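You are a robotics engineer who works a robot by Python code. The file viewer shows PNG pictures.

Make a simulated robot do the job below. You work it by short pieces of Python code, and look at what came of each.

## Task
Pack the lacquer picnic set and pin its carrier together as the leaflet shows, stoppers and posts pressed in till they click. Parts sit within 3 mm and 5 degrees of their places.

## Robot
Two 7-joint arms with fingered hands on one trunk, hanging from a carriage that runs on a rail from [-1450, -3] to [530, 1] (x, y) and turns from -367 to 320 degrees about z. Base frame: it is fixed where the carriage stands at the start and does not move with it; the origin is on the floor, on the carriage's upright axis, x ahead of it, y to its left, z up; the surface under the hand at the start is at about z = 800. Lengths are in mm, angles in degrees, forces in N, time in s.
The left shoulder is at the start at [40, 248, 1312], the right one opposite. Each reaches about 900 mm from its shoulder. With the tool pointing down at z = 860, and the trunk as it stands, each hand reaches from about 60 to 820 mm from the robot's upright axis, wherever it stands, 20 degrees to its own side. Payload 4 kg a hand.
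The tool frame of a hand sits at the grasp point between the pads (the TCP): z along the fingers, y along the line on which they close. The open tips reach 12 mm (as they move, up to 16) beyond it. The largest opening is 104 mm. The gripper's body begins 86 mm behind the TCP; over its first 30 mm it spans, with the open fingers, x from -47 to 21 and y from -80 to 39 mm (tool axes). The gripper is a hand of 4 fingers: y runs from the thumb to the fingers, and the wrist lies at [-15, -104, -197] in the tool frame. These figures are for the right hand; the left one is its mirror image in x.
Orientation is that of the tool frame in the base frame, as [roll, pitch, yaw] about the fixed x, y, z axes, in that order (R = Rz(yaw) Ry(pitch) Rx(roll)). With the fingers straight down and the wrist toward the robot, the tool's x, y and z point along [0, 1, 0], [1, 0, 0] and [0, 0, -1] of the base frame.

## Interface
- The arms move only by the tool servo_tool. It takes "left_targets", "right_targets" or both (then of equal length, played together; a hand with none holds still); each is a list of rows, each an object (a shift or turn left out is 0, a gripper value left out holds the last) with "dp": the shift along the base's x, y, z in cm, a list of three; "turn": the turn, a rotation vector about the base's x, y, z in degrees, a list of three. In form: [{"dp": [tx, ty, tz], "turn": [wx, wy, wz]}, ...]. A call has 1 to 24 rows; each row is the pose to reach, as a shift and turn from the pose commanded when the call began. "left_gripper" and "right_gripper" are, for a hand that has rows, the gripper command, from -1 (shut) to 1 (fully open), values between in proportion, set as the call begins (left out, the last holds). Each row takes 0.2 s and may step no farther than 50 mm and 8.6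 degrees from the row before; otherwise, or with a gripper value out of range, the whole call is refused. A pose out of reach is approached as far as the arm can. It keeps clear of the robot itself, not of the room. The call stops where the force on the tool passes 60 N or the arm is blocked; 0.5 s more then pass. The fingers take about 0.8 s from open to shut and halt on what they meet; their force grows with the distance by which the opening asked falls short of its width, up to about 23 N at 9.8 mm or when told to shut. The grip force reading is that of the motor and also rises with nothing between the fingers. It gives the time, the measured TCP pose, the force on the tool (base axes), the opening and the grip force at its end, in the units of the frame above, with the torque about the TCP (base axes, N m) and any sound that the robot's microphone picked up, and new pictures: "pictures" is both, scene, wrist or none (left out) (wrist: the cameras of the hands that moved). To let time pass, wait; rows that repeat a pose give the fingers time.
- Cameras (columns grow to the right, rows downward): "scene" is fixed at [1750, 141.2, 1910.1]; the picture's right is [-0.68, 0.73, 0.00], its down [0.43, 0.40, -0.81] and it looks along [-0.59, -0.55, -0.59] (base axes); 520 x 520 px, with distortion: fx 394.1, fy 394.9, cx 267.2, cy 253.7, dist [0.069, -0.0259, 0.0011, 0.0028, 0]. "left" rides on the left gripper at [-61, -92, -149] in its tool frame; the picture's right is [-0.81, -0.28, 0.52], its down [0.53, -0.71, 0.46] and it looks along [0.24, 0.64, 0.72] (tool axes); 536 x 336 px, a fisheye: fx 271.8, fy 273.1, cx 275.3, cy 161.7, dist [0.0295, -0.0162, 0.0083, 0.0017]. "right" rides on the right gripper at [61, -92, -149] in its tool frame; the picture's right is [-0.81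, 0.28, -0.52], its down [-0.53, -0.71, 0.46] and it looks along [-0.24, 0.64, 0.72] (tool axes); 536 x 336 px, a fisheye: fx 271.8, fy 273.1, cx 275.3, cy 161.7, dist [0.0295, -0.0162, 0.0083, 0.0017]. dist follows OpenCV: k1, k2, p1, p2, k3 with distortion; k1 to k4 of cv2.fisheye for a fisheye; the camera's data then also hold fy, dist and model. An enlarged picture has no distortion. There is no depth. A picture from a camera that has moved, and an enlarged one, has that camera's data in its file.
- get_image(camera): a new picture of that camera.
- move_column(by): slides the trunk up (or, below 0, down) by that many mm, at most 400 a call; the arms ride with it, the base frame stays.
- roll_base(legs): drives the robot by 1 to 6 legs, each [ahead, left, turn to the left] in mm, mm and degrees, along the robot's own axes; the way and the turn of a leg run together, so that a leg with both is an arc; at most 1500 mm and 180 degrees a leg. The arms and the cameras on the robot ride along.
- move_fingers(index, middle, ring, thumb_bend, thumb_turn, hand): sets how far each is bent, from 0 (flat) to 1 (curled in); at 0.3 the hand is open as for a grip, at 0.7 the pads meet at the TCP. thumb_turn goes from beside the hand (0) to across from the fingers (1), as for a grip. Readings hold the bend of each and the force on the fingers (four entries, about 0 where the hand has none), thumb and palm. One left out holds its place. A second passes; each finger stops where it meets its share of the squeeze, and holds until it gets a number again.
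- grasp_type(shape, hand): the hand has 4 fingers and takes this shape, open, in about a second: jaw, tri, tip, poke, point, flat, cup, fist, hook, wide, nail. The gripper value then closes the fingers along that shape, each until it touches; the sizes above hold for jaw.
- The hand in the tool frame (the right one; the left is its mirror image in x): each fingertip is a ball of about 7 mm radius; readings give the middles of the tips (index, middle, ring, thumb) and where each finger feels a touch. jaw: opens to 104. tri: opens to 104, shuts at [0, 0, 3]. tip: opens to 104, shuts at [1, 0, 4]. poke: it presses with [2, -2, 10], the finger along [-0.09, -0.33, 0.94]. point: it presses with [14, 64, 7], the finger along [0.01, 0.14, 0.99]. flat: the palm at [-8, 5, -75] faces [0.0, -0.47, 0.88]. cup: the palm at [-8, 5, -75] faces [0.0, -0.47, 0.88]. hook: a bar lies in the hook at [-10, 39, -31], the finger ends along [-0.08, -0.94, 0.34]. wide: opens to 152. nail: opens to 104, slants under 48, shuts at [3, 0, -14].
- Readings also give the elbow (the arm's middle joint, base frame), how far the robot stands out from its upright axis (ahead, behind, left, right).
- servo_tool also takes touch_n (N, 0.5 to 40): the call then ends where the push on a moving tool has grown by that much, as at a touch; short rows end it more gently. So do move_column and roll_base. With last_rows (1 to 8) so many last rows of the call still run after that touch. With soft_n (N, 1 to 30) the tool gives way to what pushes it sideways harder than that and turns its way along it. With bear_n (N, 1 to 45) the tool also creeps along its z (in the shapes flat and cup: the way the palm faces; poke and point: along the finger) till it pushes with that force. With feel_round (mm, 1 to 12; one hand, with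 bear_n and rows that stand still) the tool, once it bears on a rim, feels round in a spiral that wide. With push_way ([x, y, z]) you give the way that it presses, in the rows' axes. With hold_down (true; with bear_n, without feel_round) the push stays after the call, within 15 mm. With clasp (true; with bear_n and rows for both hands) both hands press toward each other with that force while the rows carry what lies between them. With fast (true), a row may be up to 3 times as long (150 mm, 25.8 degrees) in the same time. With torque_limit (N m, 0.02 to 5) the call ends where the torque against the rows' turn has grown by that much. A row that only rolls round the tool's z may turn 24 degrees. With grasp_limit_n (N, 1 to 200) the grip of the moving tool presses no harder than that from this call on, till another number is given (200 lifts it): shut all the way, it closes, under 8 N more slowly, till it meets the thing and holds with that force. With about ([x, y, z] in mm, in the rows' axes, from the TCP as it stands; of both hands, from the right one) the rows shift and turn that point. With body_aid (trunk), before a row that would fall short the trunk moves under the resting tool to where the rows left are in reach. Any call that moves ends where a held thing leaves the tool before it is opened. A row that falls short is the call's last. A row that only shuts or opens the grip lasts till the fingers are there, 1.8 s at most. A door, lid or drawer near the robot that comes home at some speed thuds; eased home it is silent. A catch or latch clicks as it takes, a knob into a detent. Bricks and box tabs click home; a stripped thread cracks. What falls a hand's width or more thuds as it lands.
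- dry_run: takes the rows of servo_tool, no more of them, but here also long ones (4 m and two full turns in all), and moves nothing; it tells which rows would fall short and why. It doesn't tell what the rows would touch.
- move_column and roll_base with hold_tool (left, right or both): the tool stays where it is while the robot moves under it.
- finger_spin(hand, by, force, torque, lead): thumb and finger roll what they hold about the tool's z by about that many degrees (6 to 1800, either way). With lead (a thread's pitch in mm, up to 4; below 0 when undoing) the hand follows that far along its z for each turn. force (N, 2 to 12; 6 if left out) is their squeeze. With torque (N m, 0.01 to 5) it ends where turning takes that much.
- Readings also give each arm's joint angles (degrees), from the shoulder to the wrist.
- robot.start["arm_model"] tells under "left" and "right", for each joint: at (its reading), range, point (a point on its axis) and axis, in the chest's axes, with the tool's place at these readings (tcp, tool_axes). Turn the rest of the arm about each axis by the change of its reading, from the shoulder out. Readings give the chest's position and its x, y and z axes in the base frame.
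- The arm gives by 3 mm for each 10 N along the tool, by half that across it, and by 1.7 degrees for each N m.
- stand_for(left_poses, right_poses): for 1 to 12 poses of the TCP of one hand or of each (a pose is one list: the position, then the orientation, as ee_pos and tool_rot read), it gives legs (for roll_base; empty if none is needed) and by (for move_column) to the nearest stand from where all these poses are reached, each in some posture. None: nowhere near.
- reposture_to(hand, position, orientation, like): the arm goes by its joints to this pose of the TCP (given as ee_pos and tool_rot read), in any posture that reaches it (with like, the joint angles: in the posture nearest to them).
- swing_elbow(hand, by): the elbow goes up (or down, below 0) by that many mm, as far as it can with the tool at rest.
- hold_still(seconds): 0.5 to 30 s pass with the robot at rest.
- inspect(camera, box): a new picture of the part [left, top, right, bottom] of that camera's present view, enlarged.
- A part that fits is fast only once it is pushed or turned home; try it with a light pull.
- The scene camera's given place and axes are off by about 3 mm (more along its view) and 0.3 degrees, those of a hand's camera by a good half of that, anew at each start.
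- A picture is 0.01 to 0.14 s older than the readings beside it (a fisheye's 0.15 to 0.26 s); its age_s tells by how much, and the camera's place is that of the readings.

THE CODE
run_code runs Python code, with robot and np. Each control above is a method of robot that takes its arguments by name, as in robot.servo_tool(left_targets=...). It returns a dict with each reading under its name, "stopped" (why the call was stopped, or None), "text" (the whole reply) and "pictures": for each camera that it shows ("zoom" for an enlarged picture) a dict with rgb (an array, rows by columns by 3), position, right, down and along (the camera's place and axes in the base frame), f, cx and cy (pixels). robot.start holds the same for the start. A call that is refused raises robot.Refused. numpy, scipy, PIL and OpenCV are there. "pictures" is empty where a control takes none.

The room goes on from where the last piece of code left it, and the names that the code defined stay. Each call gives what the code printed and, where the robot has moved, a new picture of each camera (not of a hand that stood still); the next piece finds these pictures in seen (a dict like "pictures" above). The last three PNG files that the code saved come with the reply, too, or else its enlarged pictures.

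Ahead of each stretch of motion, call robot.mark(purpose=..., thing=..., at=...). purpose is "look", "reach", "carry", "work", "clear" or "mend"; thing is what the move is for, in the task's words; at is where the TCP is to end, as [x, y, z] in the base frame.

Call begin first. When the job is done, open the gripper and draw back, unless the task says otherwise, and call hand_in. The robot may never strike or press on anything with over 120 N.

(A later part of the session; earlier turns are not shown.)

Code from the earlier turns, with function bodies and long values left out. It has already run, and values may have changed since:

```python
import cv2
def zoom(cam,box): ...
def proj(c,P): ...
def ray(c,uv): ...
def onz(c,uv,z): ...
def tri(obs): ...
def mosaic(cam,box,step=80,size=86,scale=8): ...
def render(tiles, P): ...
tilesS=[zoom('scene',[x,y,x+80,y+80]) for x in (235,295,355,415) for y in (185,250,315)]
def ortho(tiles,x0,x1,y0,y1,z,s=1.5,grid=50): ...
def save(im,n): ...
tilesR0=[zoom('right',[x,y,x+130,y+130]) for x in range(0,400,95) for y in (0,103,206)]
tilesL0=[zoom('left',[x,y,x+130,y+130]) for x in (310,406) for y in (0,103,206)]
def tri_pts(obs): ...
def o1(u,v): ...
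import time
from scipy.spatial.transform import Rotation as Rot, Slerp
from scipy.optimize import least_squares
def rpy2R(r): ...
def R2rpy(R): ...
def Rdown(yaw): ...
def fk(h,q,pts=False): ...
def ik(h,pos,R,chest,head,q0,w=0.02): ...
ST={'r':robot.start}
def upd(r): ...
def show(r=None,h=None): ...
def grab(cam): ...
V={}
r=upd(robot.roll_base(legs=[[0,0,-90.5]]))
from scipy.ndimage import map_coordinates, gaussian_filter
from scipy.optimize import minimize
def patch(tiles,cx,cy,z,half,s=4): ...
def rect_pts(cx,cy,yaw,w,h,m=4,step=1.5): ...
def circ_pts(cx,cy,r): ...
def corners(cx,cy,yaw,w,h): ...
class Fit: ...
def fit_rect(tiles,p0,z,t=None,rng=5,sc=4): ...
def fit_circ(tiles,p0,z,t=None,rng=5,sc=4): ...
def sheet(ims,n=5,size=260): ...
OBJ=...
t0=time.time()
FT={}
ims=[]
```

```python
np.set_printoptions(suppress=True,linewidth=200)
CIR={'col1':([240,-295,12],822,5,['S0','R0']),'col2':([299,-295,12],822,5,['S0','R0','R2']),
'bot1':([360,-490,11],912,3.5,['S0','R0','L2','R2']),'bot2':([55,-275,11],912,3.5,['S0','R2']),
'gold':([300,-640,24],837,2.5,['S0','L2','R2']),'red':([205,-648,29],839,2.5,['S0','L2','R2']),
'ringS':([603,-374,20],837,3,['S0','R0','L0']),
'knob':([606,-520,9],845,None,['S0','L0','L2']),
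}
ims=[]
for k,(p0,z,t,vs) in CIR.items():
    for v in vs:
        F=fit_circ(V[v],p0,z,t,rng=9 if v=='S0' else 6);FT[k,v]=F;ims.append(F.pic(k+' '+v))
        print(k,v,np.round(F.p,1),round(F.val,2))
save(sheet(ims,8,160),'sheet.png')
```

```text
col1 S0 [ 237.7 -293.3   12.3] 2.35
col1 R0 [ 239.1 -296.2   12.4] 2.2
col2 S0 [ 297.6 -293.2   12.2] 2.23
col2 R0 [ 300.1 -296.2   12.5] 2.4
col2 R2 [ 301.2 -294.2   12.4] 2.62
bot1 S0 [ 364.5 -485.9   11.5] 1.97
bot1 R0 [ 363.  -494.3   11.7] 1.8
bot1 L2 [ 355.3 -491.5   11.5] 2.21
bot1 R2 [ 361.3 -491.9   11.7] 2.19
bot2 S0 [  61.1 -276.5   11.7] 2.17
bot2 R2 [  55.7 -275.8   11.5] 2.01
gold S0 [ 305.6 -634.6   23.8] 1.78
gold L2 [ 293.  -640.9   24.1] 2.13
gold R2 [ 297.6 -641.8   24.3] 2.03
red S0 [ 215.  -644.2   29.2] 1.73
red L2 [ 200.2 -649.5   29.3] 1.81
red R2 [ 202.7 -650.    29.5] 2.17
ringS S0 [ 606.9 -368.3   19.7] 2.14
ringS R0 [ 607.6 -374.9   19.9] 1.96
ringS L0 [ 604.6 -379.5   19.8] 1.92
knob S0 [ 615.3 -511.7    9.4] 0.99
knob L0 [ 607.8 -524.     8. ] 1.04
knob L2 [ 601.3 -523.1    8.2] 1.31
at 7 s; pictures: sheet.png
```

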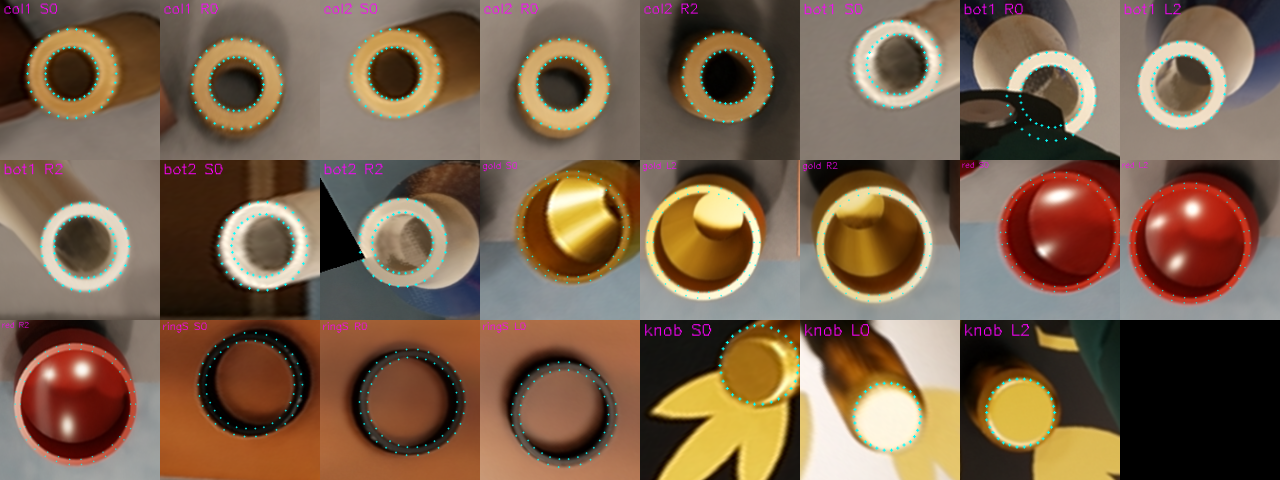

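```python
def camM(c): return np.array([c['right'],c['down'],c['along']])
OBS=[]  # (feature, view, ray in camera axes, sigma rad)
def addobs(k,v,P,sig_mm):
    c=V[v][0];d=np.array(P,float)-c['position'];L=np.linalg.norm(d)
    OBS.append((k,v,camM(c)@d/L,sig_mm/L,np.array(P,float)))
bad={('w1','L2'),('b2','L2'),('tA','L2'),('tB','L2'),('knob','S0'),('frame','L2')}
for (k,v),F in FT.items():
    if (k,v) in bad: continue
    addobs(k,v,[F.p[0],F.p[1],F.z],1.0 if k=='frame' else 0.35)
def BA(verbose=True):
    fs=sorted({o[0] for o in OBS});vs=sorted({o[1] for o in OBS})
    x0=np.zeros(18+6*len(vs)+3*len(fs));off=18+6*len(vs)
    for i,f in enumerate(fs): x0[off+3*i:off+3*i+3]=np.mean([o[4] for o in OBS if o[0]==f],0)
    fi=np.array([fs.index(o[0]) for o in OBS]);vi=np.array([vs.index(o[1]) for o in OBS])
    D=np.array([o[2] for o in OBS]);sg=np.array([o[3] for o in OBS])
    def cams(x):
        C=[];M=[]
        for j,v in enumerate(vs):
            c=V[v][0];m=x['SLR'.index(v[0])*6:][:6];n=x[18+6*j:24+6*j];M0=camM(c)
            C.append(c['position']+M0.T@m[:3]+n[:3])
            M.append(Rot.from_rotvec(np.radians(m[3:])).as_matrix()@M0@Rot.from_rotvec(np.radians(n[3:])).as_matrix())
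        return np.array(C),np.array(M)
    def res(x):
        C,M=cams(x);P=x[off:].reshape(-1,3)
        d=np.einsum('nij,nj->ni',M[vi],P[fi]-C[vi]);d/=np.linalg.norm(d,axis=1)[:,None]
        r=[((d-D)/sg[:,None]).ravel(),x[:6]/[3,3,5,.3,.3,.3],x[6:12]/[1.8,1.8,2.5,.2,.2,.2],x[12:18]/[1.8,1.8,2.5,.2,.2,.2]]
        for j,v in enumerate(vs): r.append(x[18+6*j:24+6*j]/([.01]*6 if v[0]=='S' else [.5,.5,.5,.07,.07,.07]))
        for f,(zz,s) in ZP.items():
            if f in fs: r.append([(P[fs.index(f),2]-zz)/s])
        for f,g,dz in ZEQ:
            if f in fs and g in fs: r.append([(P[fs.index(f),2]-P[fs.index(g),2]-dz)/.2])
        return np.concatenate(r)
    s=least_squares(res,x0,loss='soft_l1',f_scale=2);x=s.x
    global MOUNT,PT,VN
    MOUNT={k:x[6*i:6*i+6] for i,k in enumerate('SLR')};PT={f:x[off+3*i:off+3*i+3] for i,f in enumerate(fs)};VN={v:x[18+6*j:24+6*j] for j,v in enumerate(vs)}
    if verbose:
        cov=np.linalg.pinv(s.jac.T@s.jac);sd=np.sqrt(np.diag(cov))
        for i,k in enumerate('SLR'): print(k,np.round(MOUNT[k],2),np.round(sd[6*i:6*i+6],2))
        if verbose>1:
            for v in vs: print(v,np.round(VN[v],2))
        for i,f in enumerate(fs): print(f,np.round(PT[f],1),np.round(sd[off+3*i:off+3*i+3],1))
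        rr=np.linalg.norm(s.fun[:3*len(OBS)].reshape(-1,3),axis=1);print('rms',np.sqrt(np.mean(rr**2)),[(OBS[i][:2],round(rr[i],1)) for i in np.argsort(-rr)[:4]])
ZP={};ZEQ=[('w1','b2',0),('w2','b1',0),('g1','g2',0),('sockW','sockE',0),('bot1','bot2',0),('col1','col2',0)]
BA(2)
```

```text
S [-2.29 -0.87 -4.59 -0.17  0.04 -0.18] [2.18 2.29 3.06 0.09 0.08 0.08]
L [-3.58  2.85 -1.05  0.11  0.24  0.15] [1.25 1.01 1.44 0.09 0.11 0.1 ]
R [-2.44 -0.94  1.71  0.   -0.04  0.06] [1.18 1.05 1.35 0.09 0.1  0.1 ]
L0 [ 0.35  0.15 -0.39 -0.03  0.04  0.14]
L2 [ 0.07  0.47  0.45 -0.03 -0.02 -0.36]
R0 [-0.35  0.19 -0.41 -0.02 -0.04  0.09]
R1 [-0.24 -0.13  0.41  0.02 -0.04  0.04]
R2 [ 0.11 -0.77 -0.1   0.1  -0.01 -0.22]
S0 [ 0. -0.  0.  0. -0.  0.]
b1 [ 749.1 -435.5  840.9] [0.9 0.8 1.9]
b2 [1041.1 -474.2  829.1] [1.3 1.1 1.9]
bot1 [ 361.6 -490.4  914.1] [0.7 0.7 1.9]
bot2 [  59.  -278.9  914.2] [0.8 0.8 1.9]
col1 [ 240.  -295.7  826.8] [0.7 0.6 1.9]
col2 [ 300.1 -295.7  826.9] [0.6 0.6 1.9]
frame [ 466.9 -323.9  837.3] [1.  0.9 2.1]
g1 [ 749.3 -320.3  840.9] [0.9 0.8 1.8]
g2 [ 835.1 -436.8  841. ] [1.  0.9 1.9]
gold [ 300.1 -641.2  837.7] [0.9 1.  2.1]
knob [ 609.5 -520.8  842.9] [1.  1.1 2.1]
red [ 206.1 -652.2  837.7] [1.  1.1 2.1]
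ringS [ 604.7 -373.4  837.9] [0.8 0.7 1.9]
sockE [ 684.1 -338.6  849.8] [0.8 0.7 1.8]
sockW [ 385.1 -318.8  849.8] [0.6 0.6 1.8]
tA [ 918.6 -580.1  863.5] [1.2 1.1 1.9]
tB [ 768.9 -580.2  863.6] [1.1 1.  1.9]
w1 [1039.6 -373.8  829.5] [1.3 1.1 1.9]
w2 [ 917.9 -439.1  840.9] [1.1 1.  1.9]
rms 0.9774635295398418 [(('w1', 'L0'), np.float64(2.7)), (('w1', 'S0'), np.float64(2.6)), (('g2', 'R0'), np.float64(2.2)), (('frame', 'L0'), np.float64(2.0))]
at 7 s; pictures: none, as the robot has not moved
```

```python
def pose(h,r=None):
    r=r or ST['r'];return np.array(r[h+'_ee_pos'],float),rpy2R(r[h+'_tool_rot'])
for v,h,r in (('L0','left',robot.start),('R0','right',robot.start),('L2','left',None),('R2','right',None)):
    p,R=pose(h,r);c=V[v][0];print(v,np.round(R.T@(c['position']-p),2),np.round(R.T@c['along'],4),np.round(R.T@c['right'],4))
def ang(Ra,Rb): return np.degrees(np.linalg.norm(Rot.from_matrix(Rb@Ra.T).as_rotvec()))
def path(p0,R0,wps,v=42,w=7.5,rad=40,acc=14,vend=None):
    """wps: list of (pos,R or None). rounded polyline, eased."""
    Ps=[np.array(p0,float)];Rs=[R0]
    for p,R in wps: Ps.append(np.array(p,float));Rs.append(Rs[-1] if R is None else R)
    n=len(Ps)-1;L=[np.linalg.norm(Ps[i+1]-Ps[i]) for i in range(n)]
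    def at(u):
        i=min(int(u),n-1);f=u-i;return Ps[i]+f*(Ps[i+1]-Ps[i])
    us=np.linspace(0,n,200*n+1);pts=np.array([at(u) for u in us])
    for i in range(1,n):
        if min(L[i-1],L[i])<1e-6: continue
        d=min(rad,L[i-1]*.5,L[i]*.5);ua=i-d/L[i-1];ub=i+d/L[i];a=at(ua);b=at(ub)
        for j,u in enumerate(us):
            if ua<u<ub:
                t=.5*(u-ua)/(i-ua) if u<i else .5+.5*(u-i)/(ub-i)
                pts[j]=(1-t)**2*a+2*t*(1-t)*Ps[i]+t*t*b
    rots=Slerp(np.arange(n+1),Rot.from_matrix(np.array(Rs)))(us)
    dl=np.linalg.norm(np.diff(pts,axis=0),axis=1);da=np.degrees((rots[1:]*rots[:-1].inv()).magnitude())
    s=np.r_[0,np.cumsum(np.maximum(dl,da*v/w))];S=s[-1]
    if S<1e-6: return [(Ps[-1],Rs[-1])]
    ss=np.linspace(0,S,400);ve=vend or acc*.5
    vel=np.minimum(v,np.minimum(np.sqrt((acc*.5)**2+2*acc*ss),np.sqrt(ve**2+2*acc*(S-ss))))
    T=np.r_[0,np.cumsum(np.diff(ss)/(.5*(vel[1:]+vel[:-1])))];N=max(1,int(np.ceil(T[-1]-1e-6)))
    sk=np.interp(np.arange(1,N+1)/N*T[-1],T,ss);uk=np.interp(sk,s,us);uk[-1]=n
    rk=Slerp(np.arange(n+1),Rot.from_matrix(np.array(Rs)))(uk).as_matrix()
    return [(np.array([np.interp(u,us,pts[:,k]) for k in range(3)]),rk[j]) for j,u in enumerate(uk)]
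def torows(pl,p0,R0):
    return [{'dp':((p-p0)/10).tolist(),'turn':np.degrees(Rot.from_matrix(R@R0.T).as_rotvec()).tolist()} for p,R in pl]
CMD={h:pose(h) for h in ('left','right')}
def gval(w,full=104): return float(np.clip(2*w/full-1,-1,1))
def go(h,wps,grip=None,hold=0,dry=False,v=42,w=7.5,rad=40,acc=14,quiet=False,blend=0.5,**kw):
    p0,R0=CMD[h];pl=path(p0,R0,wps,v=v,w=w,rad=rad,acc=acc);pl+=[pl[-1]]*hold
    if dry:
        k=int(np.ceil(len(pl)/24));pl=pl[::-1][::k][::-1]
        print(robot.dry_run(**{h+'_targets':torows(pl,p0,R0)})['text']);return
    while pl:
        k=len(pl) if len(pl)<=24 else int(np.ceil(len(pl)/np.ceil(len(pl)/24)))
        seg,pl=pl[:k],pl[k:];a={h+'_targets':torows(seg,*CMD[h])}
        if grip is not None: a[h+'_gripper']=grip;grip=None
        r=upd(robot.servo_tool(**a,**kw));pm,Rm=pose(h)
        err=pm-seg[-1][0];ea=ang(seg[-1][1],Rm)
        if r['stopped'] or np.linalg.norm(err)>3.5 or ea>2 or 'bear_n' in kw or 'soft_n' in kw:
            CMD[h]=(pm,Rm)
            if r['stopped'] or np.linalg.norm(err)>8 or ea>4:
                if not quiet or not r['stopped']: print('!! short by',np.round(err,1),round(ea,1))
                break
        else:
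            dR=Rot.from_rotvec(blend*Rot.from_matrix(Rm@seg[-1][1].T).as_rotvec()).as_matrix()
            CMD[h]=(seg[-1][0]+blend*err,dR@seg[-1][1])
    if not quiet: show(r,h)
    return r
def rel(h,d,**kw): return go(h,[(CMD[h][0]+np.array(d,float),None)],**kw)
def fix(tiles,key,vn=None):
    m=MOUNT[key];out=[]
    for c in tiles:
        M0=camM(c);n=np.zeros(6) if vn is None else vn
        M=Rot.from_rotvec(np.radians(m[3:])).as_matrix()@M0@Rot.from_rotvec(np.radians(n[3:])).as_matrix()
        out.append({**c,'position':c['position']+M0.T@m[:3]+n[:3],'right':M[0],'down':M[1],'along':M[2]})
    return out
go('left',[([918,-540,980],Rdown(0)),([918,-580,850],None)],dry=True)
```

```text
L0 [ -62.1   -91.14 -150.76] [0.2436 0.641  0.7279] [-0.811  -0.277   0.5153]
R0 [  62.4   -90.84 -150.36] [-0.2438  0.6435  0.7256] [-0.8099  0.2763 -0.5173]
L2 [ -62.05  -91.96 -150.11] [0.2437 0.6434 0.7257] [-0.8108 -0.2754  0.5165]
R2 [  60.02  -92.54 -149.92] [-0.2426  0.642   0.7272] [-0.8108  0.2775 -0.5154]
every row is in reach
left fingertips at the last pose, as now bent (base frame): [[912.0, -638.0, 848.0], [929.0, -639.0, 847.0], [946.0, -640.0, 851.0], [918.0, -521.0, 849.0]]
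at 7 s; pictures: scene
```

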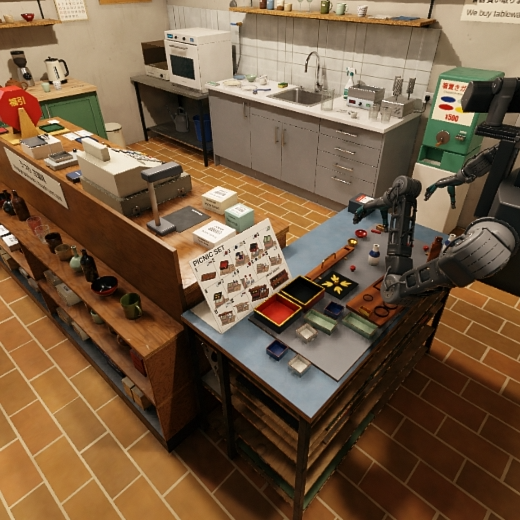

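```python
robot.mark(purpose='reach',thing='black tier with red inside',at=[916,-580,848])
r=upd(robot.grasp_type(shape='wide',hand='left'));print(r['left_fingertips'],r['left_gripper_width'],r['left_bend'])
r=go('left',[([800,-520,1020],Rdown(0)),([916,-578,945],None)],blend=0.4)
print(r['left_elbow'],r['chest position'],r['robot x, y, heading'],CMD['left'][0])
V['L3']=grab('left')
save(ortho(fix(V['L3'],'L'),600,1100,-750,-350,863.5,2),'o.png')
```

```text
[[-6.1, 82.1, -14.0], [10.7, 79.9, -10.8], [27.2, 79.3, -13.2], [0.0, -82.4, -14.0]] 148.9 [0.15, 0.18, 0.16, 0.0, 1.0]
stopped: None clock 11.4
left pos [915.3, -578.5, 943.8] rot [-179.9, -0.1, 0.0] F [0.4, 0.2, 0.7] T [-0.02, -0.01, 0.0] w 151.5 ff [0.0, 0.0, 0.0, 0.1, 0.0, 0.1] q [19.0, 40.0, -14.0, 96.0, 36.0, -67.0, 14.0]
[986.8, -128.7, 1082.8] [528.0, 1.8, 1312.5] [526.6, 3.3, -87.9] [ 915.72 -578.2   944.52]
at 11 s; pictures: scene, left, o.png
```

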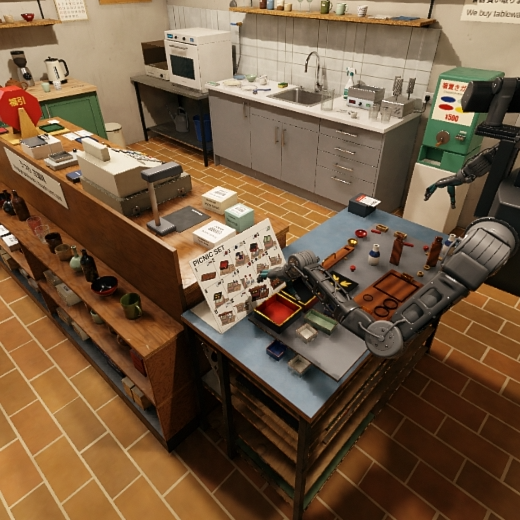

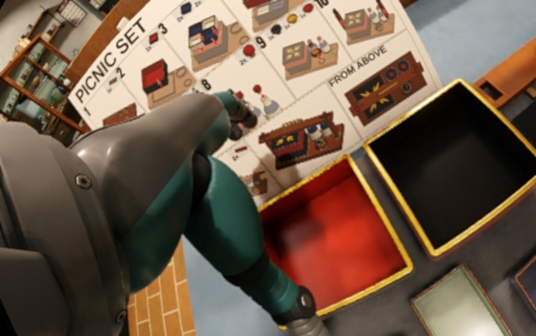

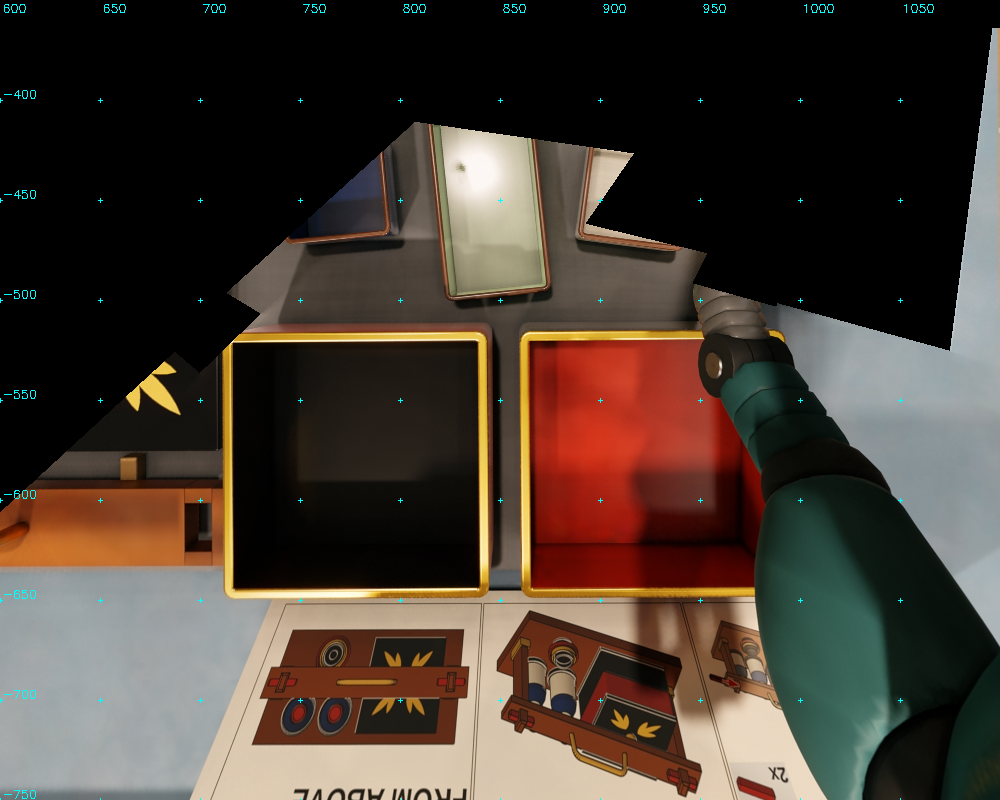

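```python
V['L3b']=grab('left')
for v in ('L3','L3b'):
    print(v,V[v][0]['position'],V[v][-1]['position'],V[v][0]['along'],V[v][-1]['along'],V[v][0]['age_s'])
    F=fit_rect(V[v],[773,-583,0,132,132],863.5,4,rng=4,sc=3);print(np.round(F.p,2))
F=fit_rect([seen['left']],[773,-583,0,132,132],863.5,4,rng=4,sc=3);print('seen',seen['left']['position'],np.round(F.p,2))
F=fit_rect([r['pictures']['left']],[773,-583,0,132,132],863.5,4,rng=4,sc=3) if r['pictures'] else None
V['R3']=grab('right');print(V['R3'][0]['position'],V['R2'][0]['position'],V['R3'][0]['along'],V['R2'][0]['along'])
for k in ('red','gold','bot1','bot2','col2'):
    p0,z,t,_=CIR[k];F=fit_circ(V['R3'],FT[k,'R2'].p,z,t,rng=3);print(k,np.round(F.p,1),np.round(FT[k,'R2'].p,1))
g=robot.get_image(camera='left');print(g['text'])
```

```text
L3 [ 853.4 -487.  1093.9] [ 853.4 -487.  1093.9] [ 0.2469 -0.645  -0.7232] [ 0.2469 -0.645  -0.7232] 0.24
[ 773.08 -582.88    0.27  130.75  130.96]
L3b [ 853.4 -487.  1093.9] [ 853.4 -487.  1093.9] [ 0.2469 -0.645  -0.7232] [ 0.2469 -0.645  -0.7232] 0.24
[ 773.08 -582.88    0.27  130.75  130.96]
seen [ 853.4 -487.  1093.9] [ 773.35 -583.07    0.55  130.42  130.29]
[ 157.9 -271.5 1215.9] [ 155.8 -270.9 1215.9] [-0.2184 -0.6538 -0.7244] [-0.2177 -0.6534 -0.725 ]
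red [ 210.5 -653.4   28.4] [ 202.7 -650.    29.5]
gold [ 303.9 -643.2   24.3] [ 297.6 -641.8   24.3]
bot1 [ 363.8 -492.7   10.6] [ 361.3 -491.9   11.7]
bot2 [  58.6 -277.6   11.8] [  55.7 -275.8   11.5]
col2 [ 300.6 -296.1   12.6] [ 301.2 -294.2   12.4]
taken
at 11 s; pictures: 217_zoom.png, 218_zoom.png, 219_zoom.png
```

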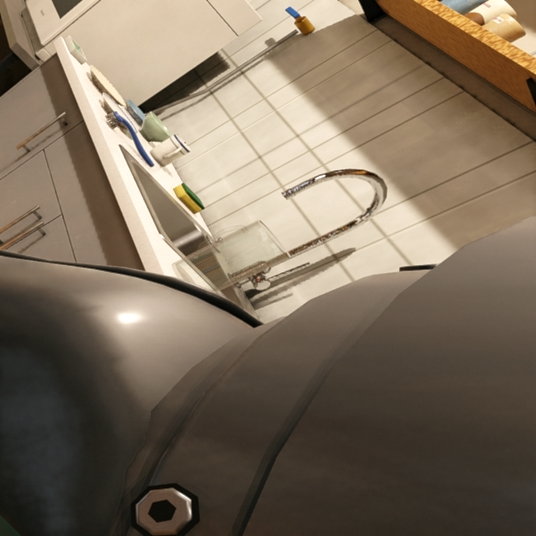

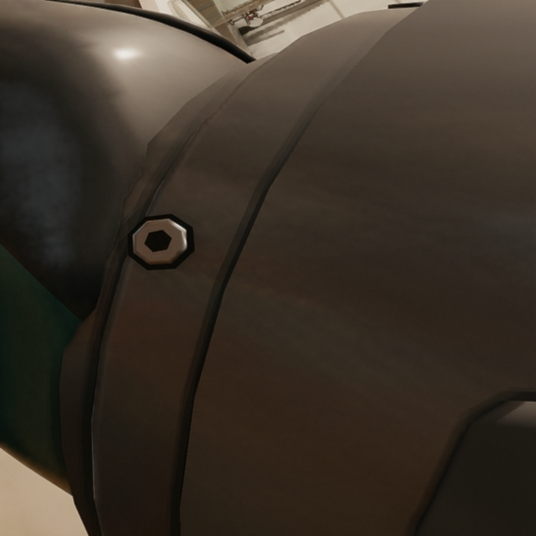

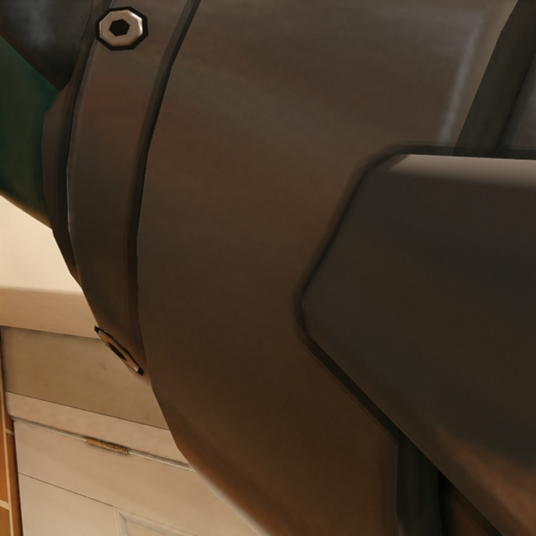

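```python
r=upd(robot.hold_still(seconds=0.5));show(r)
V['L4']=grab('left');V['R4']=grab('right')
for v in ('L4',):
    print(v,V[v][0]['position'],V[v][0]['along'])
    F=fit_rect(V[v],[773,-583,0,132,132],863.5,4,rng=4,sc=3);print(np.round(F.p,2));FT['tB',v]=F
    F=fit_rect(V[v],[922,-583,0,132,132],863.5,4,rng=4,sc=3);print(np.round(F.p,2));FT['tA',v]=F
print(V['R4'][0]['position'],V['R4'][0]['along'])
ims=[]
for k in ('red','gold','bot1','bot2','col2'):
    p0,z,t,_=CIR[k];F=fit_circ(V['R4'],FT[k,'R2'].p+[3,-1,0],z,t,rng=5);print(k,np.round(F.p,1),np.round(FT[k,'R2'].p,1));FT[k,'R4']=F;ims.append(F.pic(k))
F=fit_rect(V['R4'],FT['sockW','R2'].p,850,3,rng=4);FT['sockW','R4']=F;print(np.round(F.p,1));ims.append(F.pic())
save(sheet(ims+[FT['tA','L4'].pic(),FT['tB','L4'].pic()],8,160),'sheet.png')
```

```text
stopped: None clock 11.9
left pos [915.6, -578.8, 943.8] rot [180.0, -0.1, 0.0] F [-0.4, -0.1, -0.2] T [-0.01, -0.02, 0.01] w 151.5 ff [0.1, 0.0, 0.1, 0.0, 0.0, 0.0] q [19.0, 40.0, -14.0, 96.0, 36.0, -67.0, 14.0]
right pos [100.1, -365.6, 1066.7] rot [179.9, 0.0, 2.2] F [0.1, 0.0, 0.2] T [-0.01, -0.03, 0.01] w 103.6 ff [0.1, 0.0, 0.0, 0.1, 0.0, 0.0] q [10.0, 137.0, -47.0, 139.0, 28.0, -9.0, 92.0]
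L4 [ 853.6 -487.2 1093.7] [ 0.2481 -0.6454 -0.7225]
[ 771.21 -582.26    0.22  131.32  131.54]
[ 919.82 -582.33    0.    131.64  132.  ]
[ 157.9 -271.5 1215.9] [-0.2185 -0.6537 -0.7245]
red [ 210.8 -654.9   29.6] [ 202.7 -650.    29.5]
gold [ 305.8 -645.7   24.3] [ 297.6 -641.8   24.3]
bot1 [ 368.1 -494.6   11.7] [ 361.3 -491.9   11.7]
bot2 [  59.9 -281.3   11.6] [  55.7 -275.8   11.5]
col2 [ 305.7 -297.5   12.4] [ 301.2 -294.2   12.4]
[ 386.7 -320.    -3.5   21.1   47.1]
at 12 s; pictures: scene, sheet.png
```

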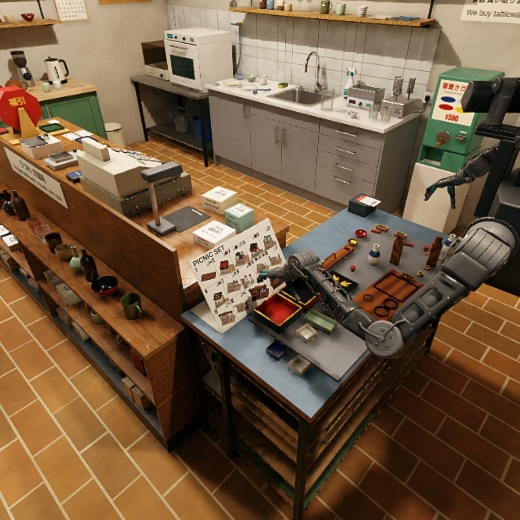

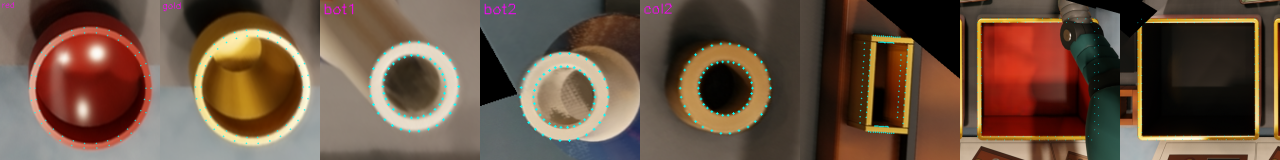

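```python
for k,v in [('tA','L4'),('tB','L4')]+[(k,'R4') for k in ('red','gold','bot1','bot2','col2','sockW')]:
    F=FT[k,v];addobs(k,v,[F.p[0],F.p[1],F.z],0.35)
LOOSE={'L2':[4,4,1,.1,.1,1],'R2':[4,4,1,.1,.1,1],'R1':[6,1,1,.1,.1,.1]}
def BA(verbose=True,only=None):
    fs=sorted({o[0] for o in OBS});vs=sorted({o[1] for o in OBS})
    x0=np.zeros(18+6*len(vs)+3*len(fs));off=18+6*len(vs)
    for i,f in enumerate(fs): x0[off+3*i:off+3*i+3]=np.mean([o[4] for o in OBS if o[0]==f],0)
    fi=np.array([fs.index(o[0]) for o in OBS]);vi=np.array([vs.index(o[1]) for o in OBS])
    D=np.array([o[2] for o in OBS]);sg=np.array([o[3] for o in OBS])
    C0=np.array([V[v][0]['position'] for v in vs]);M0=np.array([camM(V[v][0]) for v in vs]);mi=np.array(['SLR'.index(v[0]) for v in vs])
    VS=np.array([LOOSE.get(v,[.01]*6 if v[0]=='S' else [.7,.7,.7,.08,.08,.08]) for v in vs])
    Pi=x0[off:].copy()
    def res(x):
        m=x[:18].reshape(3,6)[mi];n=x[18:off].reshape(-1,6);P=x[off:].reshape(-1,3)
        C=C0+np.einsum('nji,nj->ni',M0,m[:,:3])+n[:,:3]
        M=Rot.from_rotvec(np.radians(m[:,3:])).as_matrix()@M0@Rot.from_rotvec(np.radians(n[:,3:])).as_matrix()
        d=np.einsum('nij,nj->ni',M[vi],P[fi]-C[vi]);d/=np.linalg.norm(d,axis=1)[:,None]
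        r=[((d-D)/sg[:,None]).ravel(),x[:6]/[3,3,5,.3,.3,.3],x[6:12]/[1.8,1.8,2.5,.2,.2,.2],x[12:18]/[1.8,1.8,2.5,.2,.2,.2],(n/VS).ravel(),(x[off:]-Pi)/30]
        for f,(zz,s) in ZP.items():
            if f in fs: r.append([(P[fs.index(f),2]-zz)/s])
        for f,g,dz in ZEQ:
            if f in fs and g in fs: r.append([(P[fs.index(f),2]-P[fs.index(g),2]-dz)/.2])
        return np.concatenate(r)
    s=least_squares(res,x0,loss='soft_l1',f_scale=2);x=s.x
    global MOUNT,PT,VN
    MOUNT={k:x[6*i:6*i+6] for i,k in enumerate('SLR')};PT={f:x[off+3*i:off+3*i+3] for i,f in enumerate(fs)};VN={v:x[18+6*j:24+6*j] for j,v in enumerate(vs)}
    if verbose:
        cov=np.linalg.pinv(s.jac.T@s.jac);sd=np.sqrt(np.diag(cov))
        for i,k in enumerate('SLR'): print(k,np.round(MOUNT[k],2),np.round(sd[6*i:6*i+6],2))
        if verbose>1:
            for v in vs: print(v,np.round(VN[v],2))
        for i,f in enumerate(fs):
            if only is None or f in only: print(f,np.round(PT[f],1),np.round(sd[off+3*i:off+3*i+3],1))
        rr=np.linalg.norm(s.fun[:3*len(OBS)].reshape(-1,3),axis=1);print('rms',round(np.sqrt(np.mean(rr**2)),2),[(OBS[i][:2],round(float(rr[i]),1)) for i in np.argsort(-rr)[:4]])
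ZEQ.append(('tA','tB',0))
BA(2)
```

```text
S [-3.17 -0.06 -4.2  -0.18  0.14 -0.09] [2.46 2.26 3.66 0.08 0.08 0.07]
L [-0.68 -0.05 -0.    0.05  0.14  0.1 ] [1.21 1.02 1.43 0.09 0.11 0.09]
R [ 0.54 -0.39  3.83  0.05  0.01  0.05] [1.06 1.04 1.32 0.09 0.1  0.1 ]
L0 [ 0.2   0.52 -0.32 -0.04  0.01 -0.03]
L2 [ 5.5  -0.97  0.56  0.01  0.01 -0.66]
L4 [-0.59  0.2   0.1  -0.01 -0.03  0.01]
R0 [-0.1  -0.21 -0.71  0.04 -0.02 -0.01]
R1 [-0.13 -0.05  0.29  0.01 -0.05 -0.02]
R2 [ 4.21 -4.11  0.01  0.11 -0.01 -0.6 ]
R4 [ 0.04 -0.21  0.39 -0.03  0.05  0.02]
S0 [ 0. -0.  0.  0. -0. -0.]
b1 [ 750.7 -438.5  840.3] [1.  0.8 1.8]
b2 [1042.7 -476.7  828.3] [1.6 1.1 1.9]
bot1 [ 363.8 -494.1  914. ] [0.7 0.7 1.8]
bot2 [  60.1 -284.1  914. ] [0.9 0.9 1.8]
col1 [ 241.8 -299.7  826.8] [0.7 0.7 1.8]
col2 [ 301.7 -299.7  826.8] [0.6 0.7 1.8]
frame [ 468.5 -327.4  836.9] [1.  0.9 2.1]
g1 [ 750.7 -323.3  840.3] [1.1 0.8 1.8]
g2 [ 836.6 -439.7  840.3] [1.2 0.9 1.8]
gold [ 303.3 -644.7  838.1] [0.8 1.  1.9]
knob [ 611.5 -524.   842.3] [1.  1.1 2. ]
red [ 209.6 -655.8  838.3] [0.9 1.1 2. ]
ringS [ 606.3 -376.6  837.4] [0.8 0.7 1.8]
sockE [ 685.5 -341.6  849.2] [0.9 0.7 1.7]
sockW [ 386.5 -322.5  849.2] [0.6 0.6 1.7]
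tA [ 920.4 -582.9  862.8] [1.4 1.1 1.8]
tB [ 770.9 -583.3  862.8] [1.1 0.9 1.8]
w1 [1041.1 -376.4  828.7] [1.6 1.1 1.9]
w2 [ 919.5 -441.8  840.2] [1.4 0.9 1.8]
rms 0.97 [(('sockW', 'R4'), 3.7), (('w1', 'S0'), 3.1), (('g2', 'R0'), 2.2), (('w1', 'L0'), 2.2)]
at 12 s; pictures: none, as the robot has not moved
```

```python
r=go('left',[([917.4,-582.8,900],Rdown(0.2)),([917.4,-582.8,841],None)],v=30,blend=0.3,touch_n=None) if False else go('left',[([917.4,-582.8,900],Rdown(0.2)),([917.4,-582.8,841],None)],v=30,blend=0.3)
def grip(h,g,n=1,quiet=False,**kw):
    r=upd(robot.servo_tool(**{h+'_targets':[{'dp':[0,0,0]}]*n,h+'_gripper':g},**kw))
    if not quiet:
        show(r,h);print(' tips',r[h+'_fingertips'],'gf',r[h+'_grip_force'])
    return r
if not r['stopped'] and np.linalg.norm(r['left_force'])<3:
    r=grip('left',-1)
    print(r['text'])
```

```text
stopped: None clock 13.4
left pos [919.0, -582.9, 842.3] rot [-179.8, -0.1, 0.0] F [-0.4, 1.0, 3.2] T [0.21, 0.03, -0.01] w 151.5 ff [0.1, 0.0, 0.0, 0.0, 2.9, 0.0] q [17.0, 36.0, -18.0, 83.0, 32.0, -54.0, 10.0]
left_touch [None, None, None, [-0.1, -67.0, -17.5]]
at 13 s; pictures: scene, left
```

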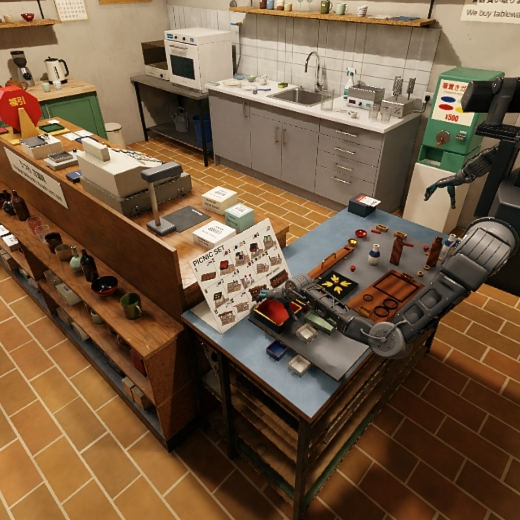

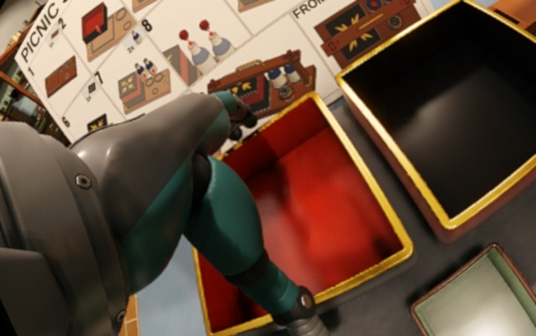

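```python
robot.mark(purpose='mend',thing='black tier with red inside',at=[912,-583,843])
r=go('left',[([915,-582.8,882],None)],v=30,blend=0.3,quiet=True)
r=grip('left',gval(78,152))
print(r['left_bend'])
V['L5']=grab('left')
F=fit_rect(V['L5'],[920,-583,0,132,132],862.8,4,rng=4,sc=3);print(np.round(F.p,2));FT['tA','L5']=F
z=zoom('scene',[255,260,335,340]);save(z['rgb'],'z.png');save(F.pic(),'f.png')
```

```text
stopped: None clock 17.1
left pos [915.8, -582.4, 881.4] rot [180.0, -0.1, 0.0] F [0.1, 0.2, 0.3] T [0.02, 0.0, -0.02] w 77.2 ff [0.1, 0.0, 0.1, 0.1, 0.1, 0.0] q [17.0, 37.0, -16.0, 88.0, 33.0, -59.0, 12.0]
 tips [[-6.2, 46.2, 4.4], [10.8, 45.9, 4.3], [27.7, 47.9, -0.1], [0.4, -46.3, 2.9]] gf 0.1
[0.4, 0.4, 0.4, 0.41, 0.98]
[ 920.77 -581.67    0.    132.45  132.67]
at 17 s; pictures: scene, left, z.png, f.png
```

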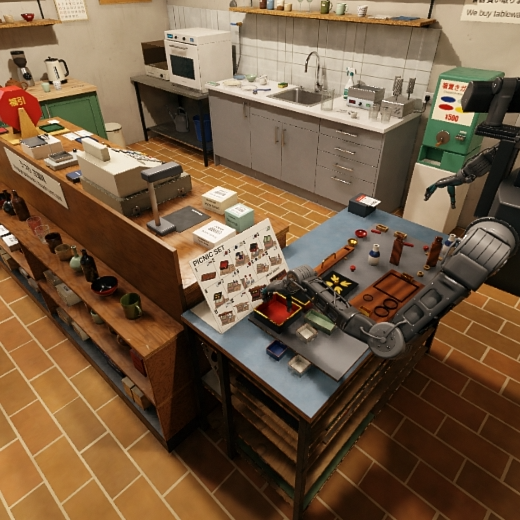

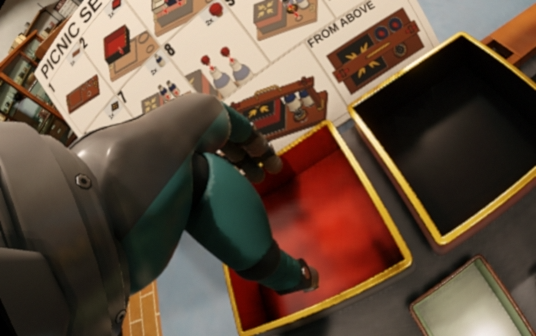

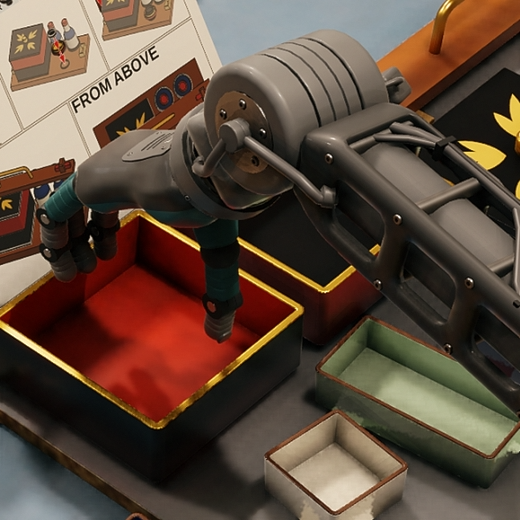

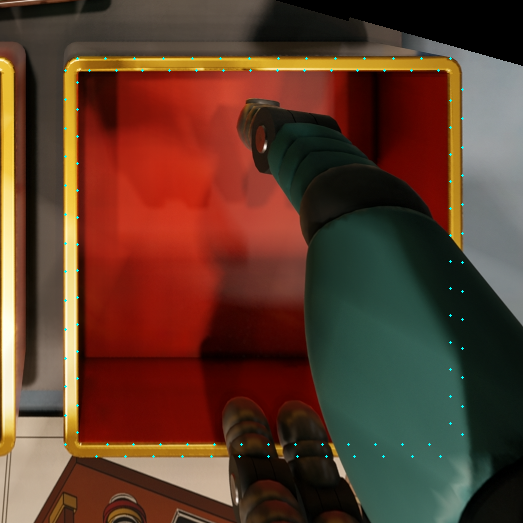

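```python
robot.mark(purpose='reach',thing='black tier with red inside',at=[916.5,-582.4,848])
r=go('left',[([916.5,-582.4,848],Rdown(0.1))],v=25,blend=0.3)
if np.linalg.norm(r['left_force'])<3:
    r=grip('left',gval(110,152))
    print(r['left_bend'])
```

```text
stopped: None clock 18.2
left pos [916.0, -582.9, 846.7] rot [180.0, -0.1, 0.0] F [0.4, 0.8, -0.8] T [-0.02, -0.01, -0.04] w 76.7 ff [0.1, 0.4, 0.1, 0.0, 0.0, 0.0] q [16.0, 36.0, -18.0, 84.0, 32.0, -54.0, 10.0]
left_touch [None, [11.0, 64.6, -15.5], None, None]
stopped: None clock 23.4
left pos [916.3, -583.2, 846.8] rot [-179.9, 0.2, 0.1] F [-0.3, -0.1, -0.2] T [0.09, 0.0, 0.01] w 100.2 ff [0.0, 25.6, 1.5, 0.1, 27.1, 0.1] q [17.0, 36.0, -18.0, 84.0, 32.0, -55.0, 10.0]
left_touch [None, [10.3, 71.2, -15.3], [28.5, 70.8, -16.0], [-6.6, -52.4, 9.4]]
 tips [[-6.0, 61.7, 1.3], [11.3, 56.7, 3.5], [28.4, 62.9, -1.6], [-3.1, -44.8, 5.3]] gf 0.0
[0.29, 0.31, 0.28, 0.32, 0.97]
at 24 s; pictures: scene, left
```

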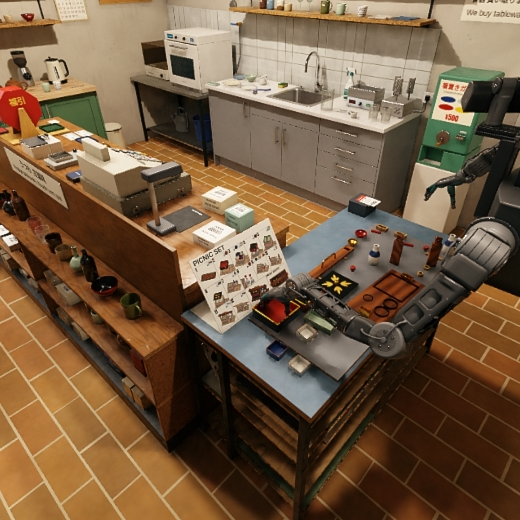

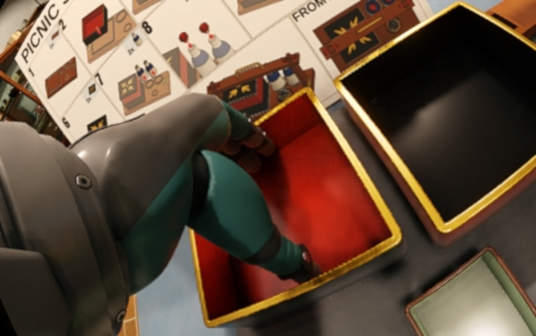

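```python
print(r['text'])
V['L6']=grab('left')
F=fit_rect(fix(V['L6'],'L'),[920,-591,0,132,132],862.8,4,rng=5,sc=3);print(np.round(F.p,2))
z=zoom('scene',[250,270,320,340]);save(cv2.resize(z['rgb'],None,fx=1.6,fy=1.6,interpolation=cv2.INTER_CUBIC),'z.png');save(F.pic(),'f.png')
z=zoom('left',[190,80,400,290]);save(z['rgb'],'z2.png')
```

```text
clock: 23.4
left_ee_pos: [916.3, -583.2, 846.8]
left_tool_rot: [-179.9, 0.2, 0.1]
left_force: [-0.3, -0.1, -0.2]
left_mean force: [-0.2, 0.56, 0.13]
left_wrist_torque: [0.09, 0.0, 0.01]
left_gripper_width: 100.2
left_grip_force: 0.0
left_shape: wide
left_bend: [0.29, 0.31, 0.28, 0.32, 0.97]
left_finger forces: [0.0, 25.6, 1.5, 0.1, 27.1, 0.1]
left_fingertips: [[-6.0, 61.7, 1.3], [11.3, 56.7, 3.5], [28.4, 62.9, -1.6], [-3.1, -44.8, 5.3]]
left_touch: [-, [10.3, 71.2, -15.3], [28.5, 70.8, -16.0], [-6.6, -52.4, 9.4]]
left_joint angles: [16.7, 35.6, -17.5, 83.6, 32.4, -54.6, 10.1]
left_elbow: [965.0, -125.6, 1061.1]
right_ee_pos: [100.0, -365.6, 1066.7]
right_tool_rot: [179.9, 0.0, 2.2]
right_force: [0.8, -0.7, -0.1]
right_mean force: [-0.01, -0.08, 0.06]
right_wrist_torque: [0.01, -0.02, 0.0]
right_gripper_width: 103.6
right_grip_force: 0.0
right_shape: jaw
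right_bend: [0.3, 0.3, 0.3, 0.3, 0.97]
right_finger forces: [0.0, 0.0, 0.0, 0.1, 0.1, 0.1]
right_fingertips: [[5.9, 58.7, 2.6], [-11.8, 59.2, 4.7], [-27.9, 59.2, -0.1], [-0.6, -59.2, 2.3]]
right_joint angles: [9.6, 137.4, -47.0, 138.7, 28.2, -8.8, 92.3]
right_elbow: [45.3, -41.5, 1537.5]
left joints allow a turn about the tool's z of: [90.0, -130.0]
trunk travel left (down, up): [-434.0, 329.0]
robot x, y, heading: [526.6, 3.3, -87.9]
stands out: [675.0, 94.0, 505.0, 562.0]
chest position: [526.9, 0.8, 1312.1]
chest axes: [[0.0392, -0.9992, 0.0], [0.9992, 0.0392, -0.0001], [0.0001, 0.0, 1.0]]
[ 920.3  -591.03   -0.99  131.35  134.08]
at 33 s; pictures: z.png, f.png, z2.png
```

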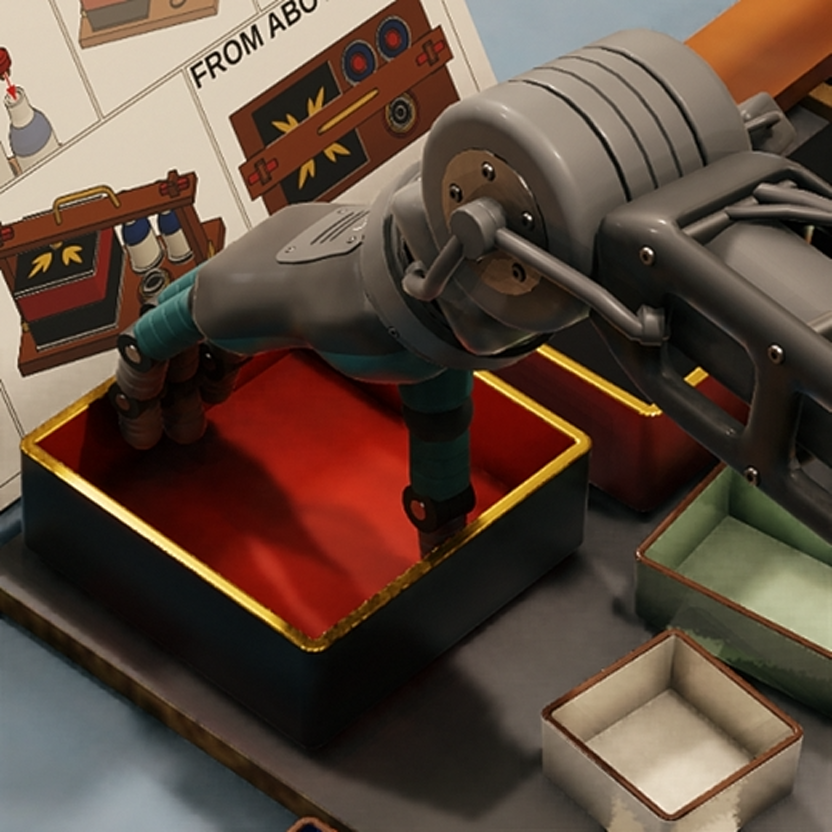

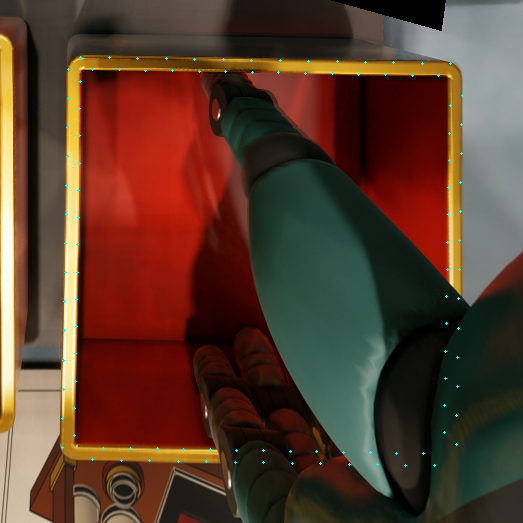

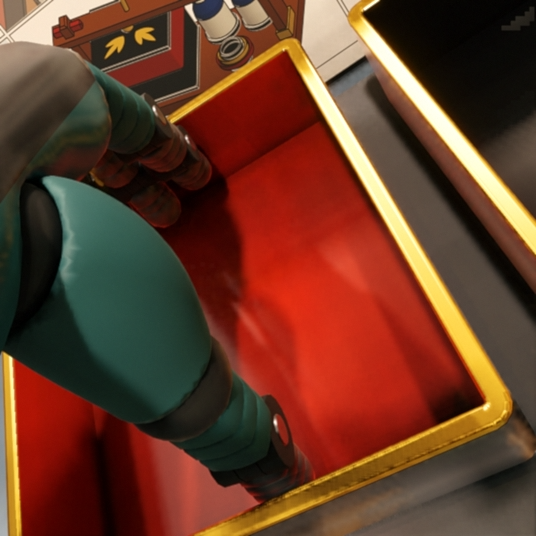

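```python
CAMD={h:robot.start['pictures'][h] for h in ('left','right')}
def look(cam,P=None,rad=60,corr=True,maxbox=230):
    """zoom tiles round a world point"""
    g=robot.get_image(camera=cam)['pictures'][cam];H,W,_=g['rgb'].shape
    P=np.array(P,float);Q=P+rad*np.array([[1,1,0],[1,-1,0],[-1,1,0],[-1,-1,0],[0,0,.3],[0,0,-.3]])
    uv=proj(g,Q);lo=np.clip(uv.min(0),0,[W,H]);hi=np.clip(uv.max(0),0,[W,H])
    n=np.maximum(1,np.ceil((hi-lo)/maxbox)).astype(int);sz=int(min(H,max(60,max((hi-lo)/n)+(14 if n.max()>1 else 0))))
    T=[]
    for i in range(n[0]):
        for j in range(n[1]):
            c=lo+(hi-lo)*(np.array([i,j])+.5)/n;x=int(np.clip(c[0]-sz/2,0,W-sz));y=int(np.clip(c[1]-sz/2,0,H-sz))
            T.append(zoom(cam,[x,y,x+sz,y+sz]))
    return fix(T,cam[0].upper()) if corr else T
def fit6(tiles,outl,c0,yaw0,half,rng=4,free=(1,1,1,1,1,1),sc=3,tilt0=(0,0)):
    """outl: list of (P2,N2,dz) in the part's frame"""
    C=tiles[0]['position'];F=Fit(tiles,c0[0],c0[1],c0[2],half,sc);free=np.array(free,bool)
    full0=np.r_[c0,tilt0,yaw0].astype(float)
    def fn(p):
        q=full0.copy();q[free]=p;R=rpy2R(q[3:]);out=[]
        for P,N,dz in outl:
            W=np.c_[P,np.full(len(P),dz)]@R.T+q[:3];t=(F.z-C[2])/(W[:,2]-C[2])
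            out.append(((C+(W-C)*t[:,None])[:,:2],N@R[:2,:2].T))
        return out
    p=F.run(fn,full0[free],np.array([.6,.6,1,1,1,1])[free],rng)
    p=F.run(fn,p,np.array([.4,.4,1,1,1,.5])[free],0)
    F.q=full0.copy();F.q[free]=p;return F
def rim(w,h,t): return [(*rect_pts(0,0,0,w,h),0),(*rect_pts(0,0,0,w-2*t,h-2*t),0)]
def ring(r,t=None): return [(*circ_pts(0,0,r),0)]+([(*circ_pts(0,0,r-t),0)] if t else [])
robot.mark(purpose='carry',thing='black tier with red inside',at=[464.5,-319,865])
r=rel('left',[0,0,14],v=8,acc=6,hold=2,blend=0.3)
print(r['left_mean force'],r['left_fingertips'])
T=look('left',[920,-591,877],75)
F=fit6(T,rim(132,132,4),[920.3,-591,876.8],-1,85);print(np.round(F.q,2),F.val);save(F.pic(),'f.png')
z=zoom('scene',[250,265,320,335]);save(z['rgb'],'z.png')
```

```text
stopped: None clock 34.6
left pos [916.5, -581.4, 861.3] rot [180.0, 0.3, 0.1] F [0.8, -0.3, -2.0] T [0.02, 0.0, -0.01] w 100.7 ff [0.1, 27.6, 0.0, 0.1, 27.7, 0.0] q [17.0, 36.0, -17.0, 86.0, 33.0, -56.0, 11.0]
left_touch [None, [10.7, 70.9, -14.4], None, [-4.7, -54.0, 8.3]]
[-0.17, -0.04, -1.68] [[-6.0, 61.7, 1.3], [9.7, 57.8, 4.4], [27.4, 62.9, -1.9], [-0.9, -46.0, 4.8]]
[ 921.45 -590.3   877.7    -0.16    1.79   -1.37] 2.432692122345768
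at 38 s; pictures: scene, left, f.png, z.png
```

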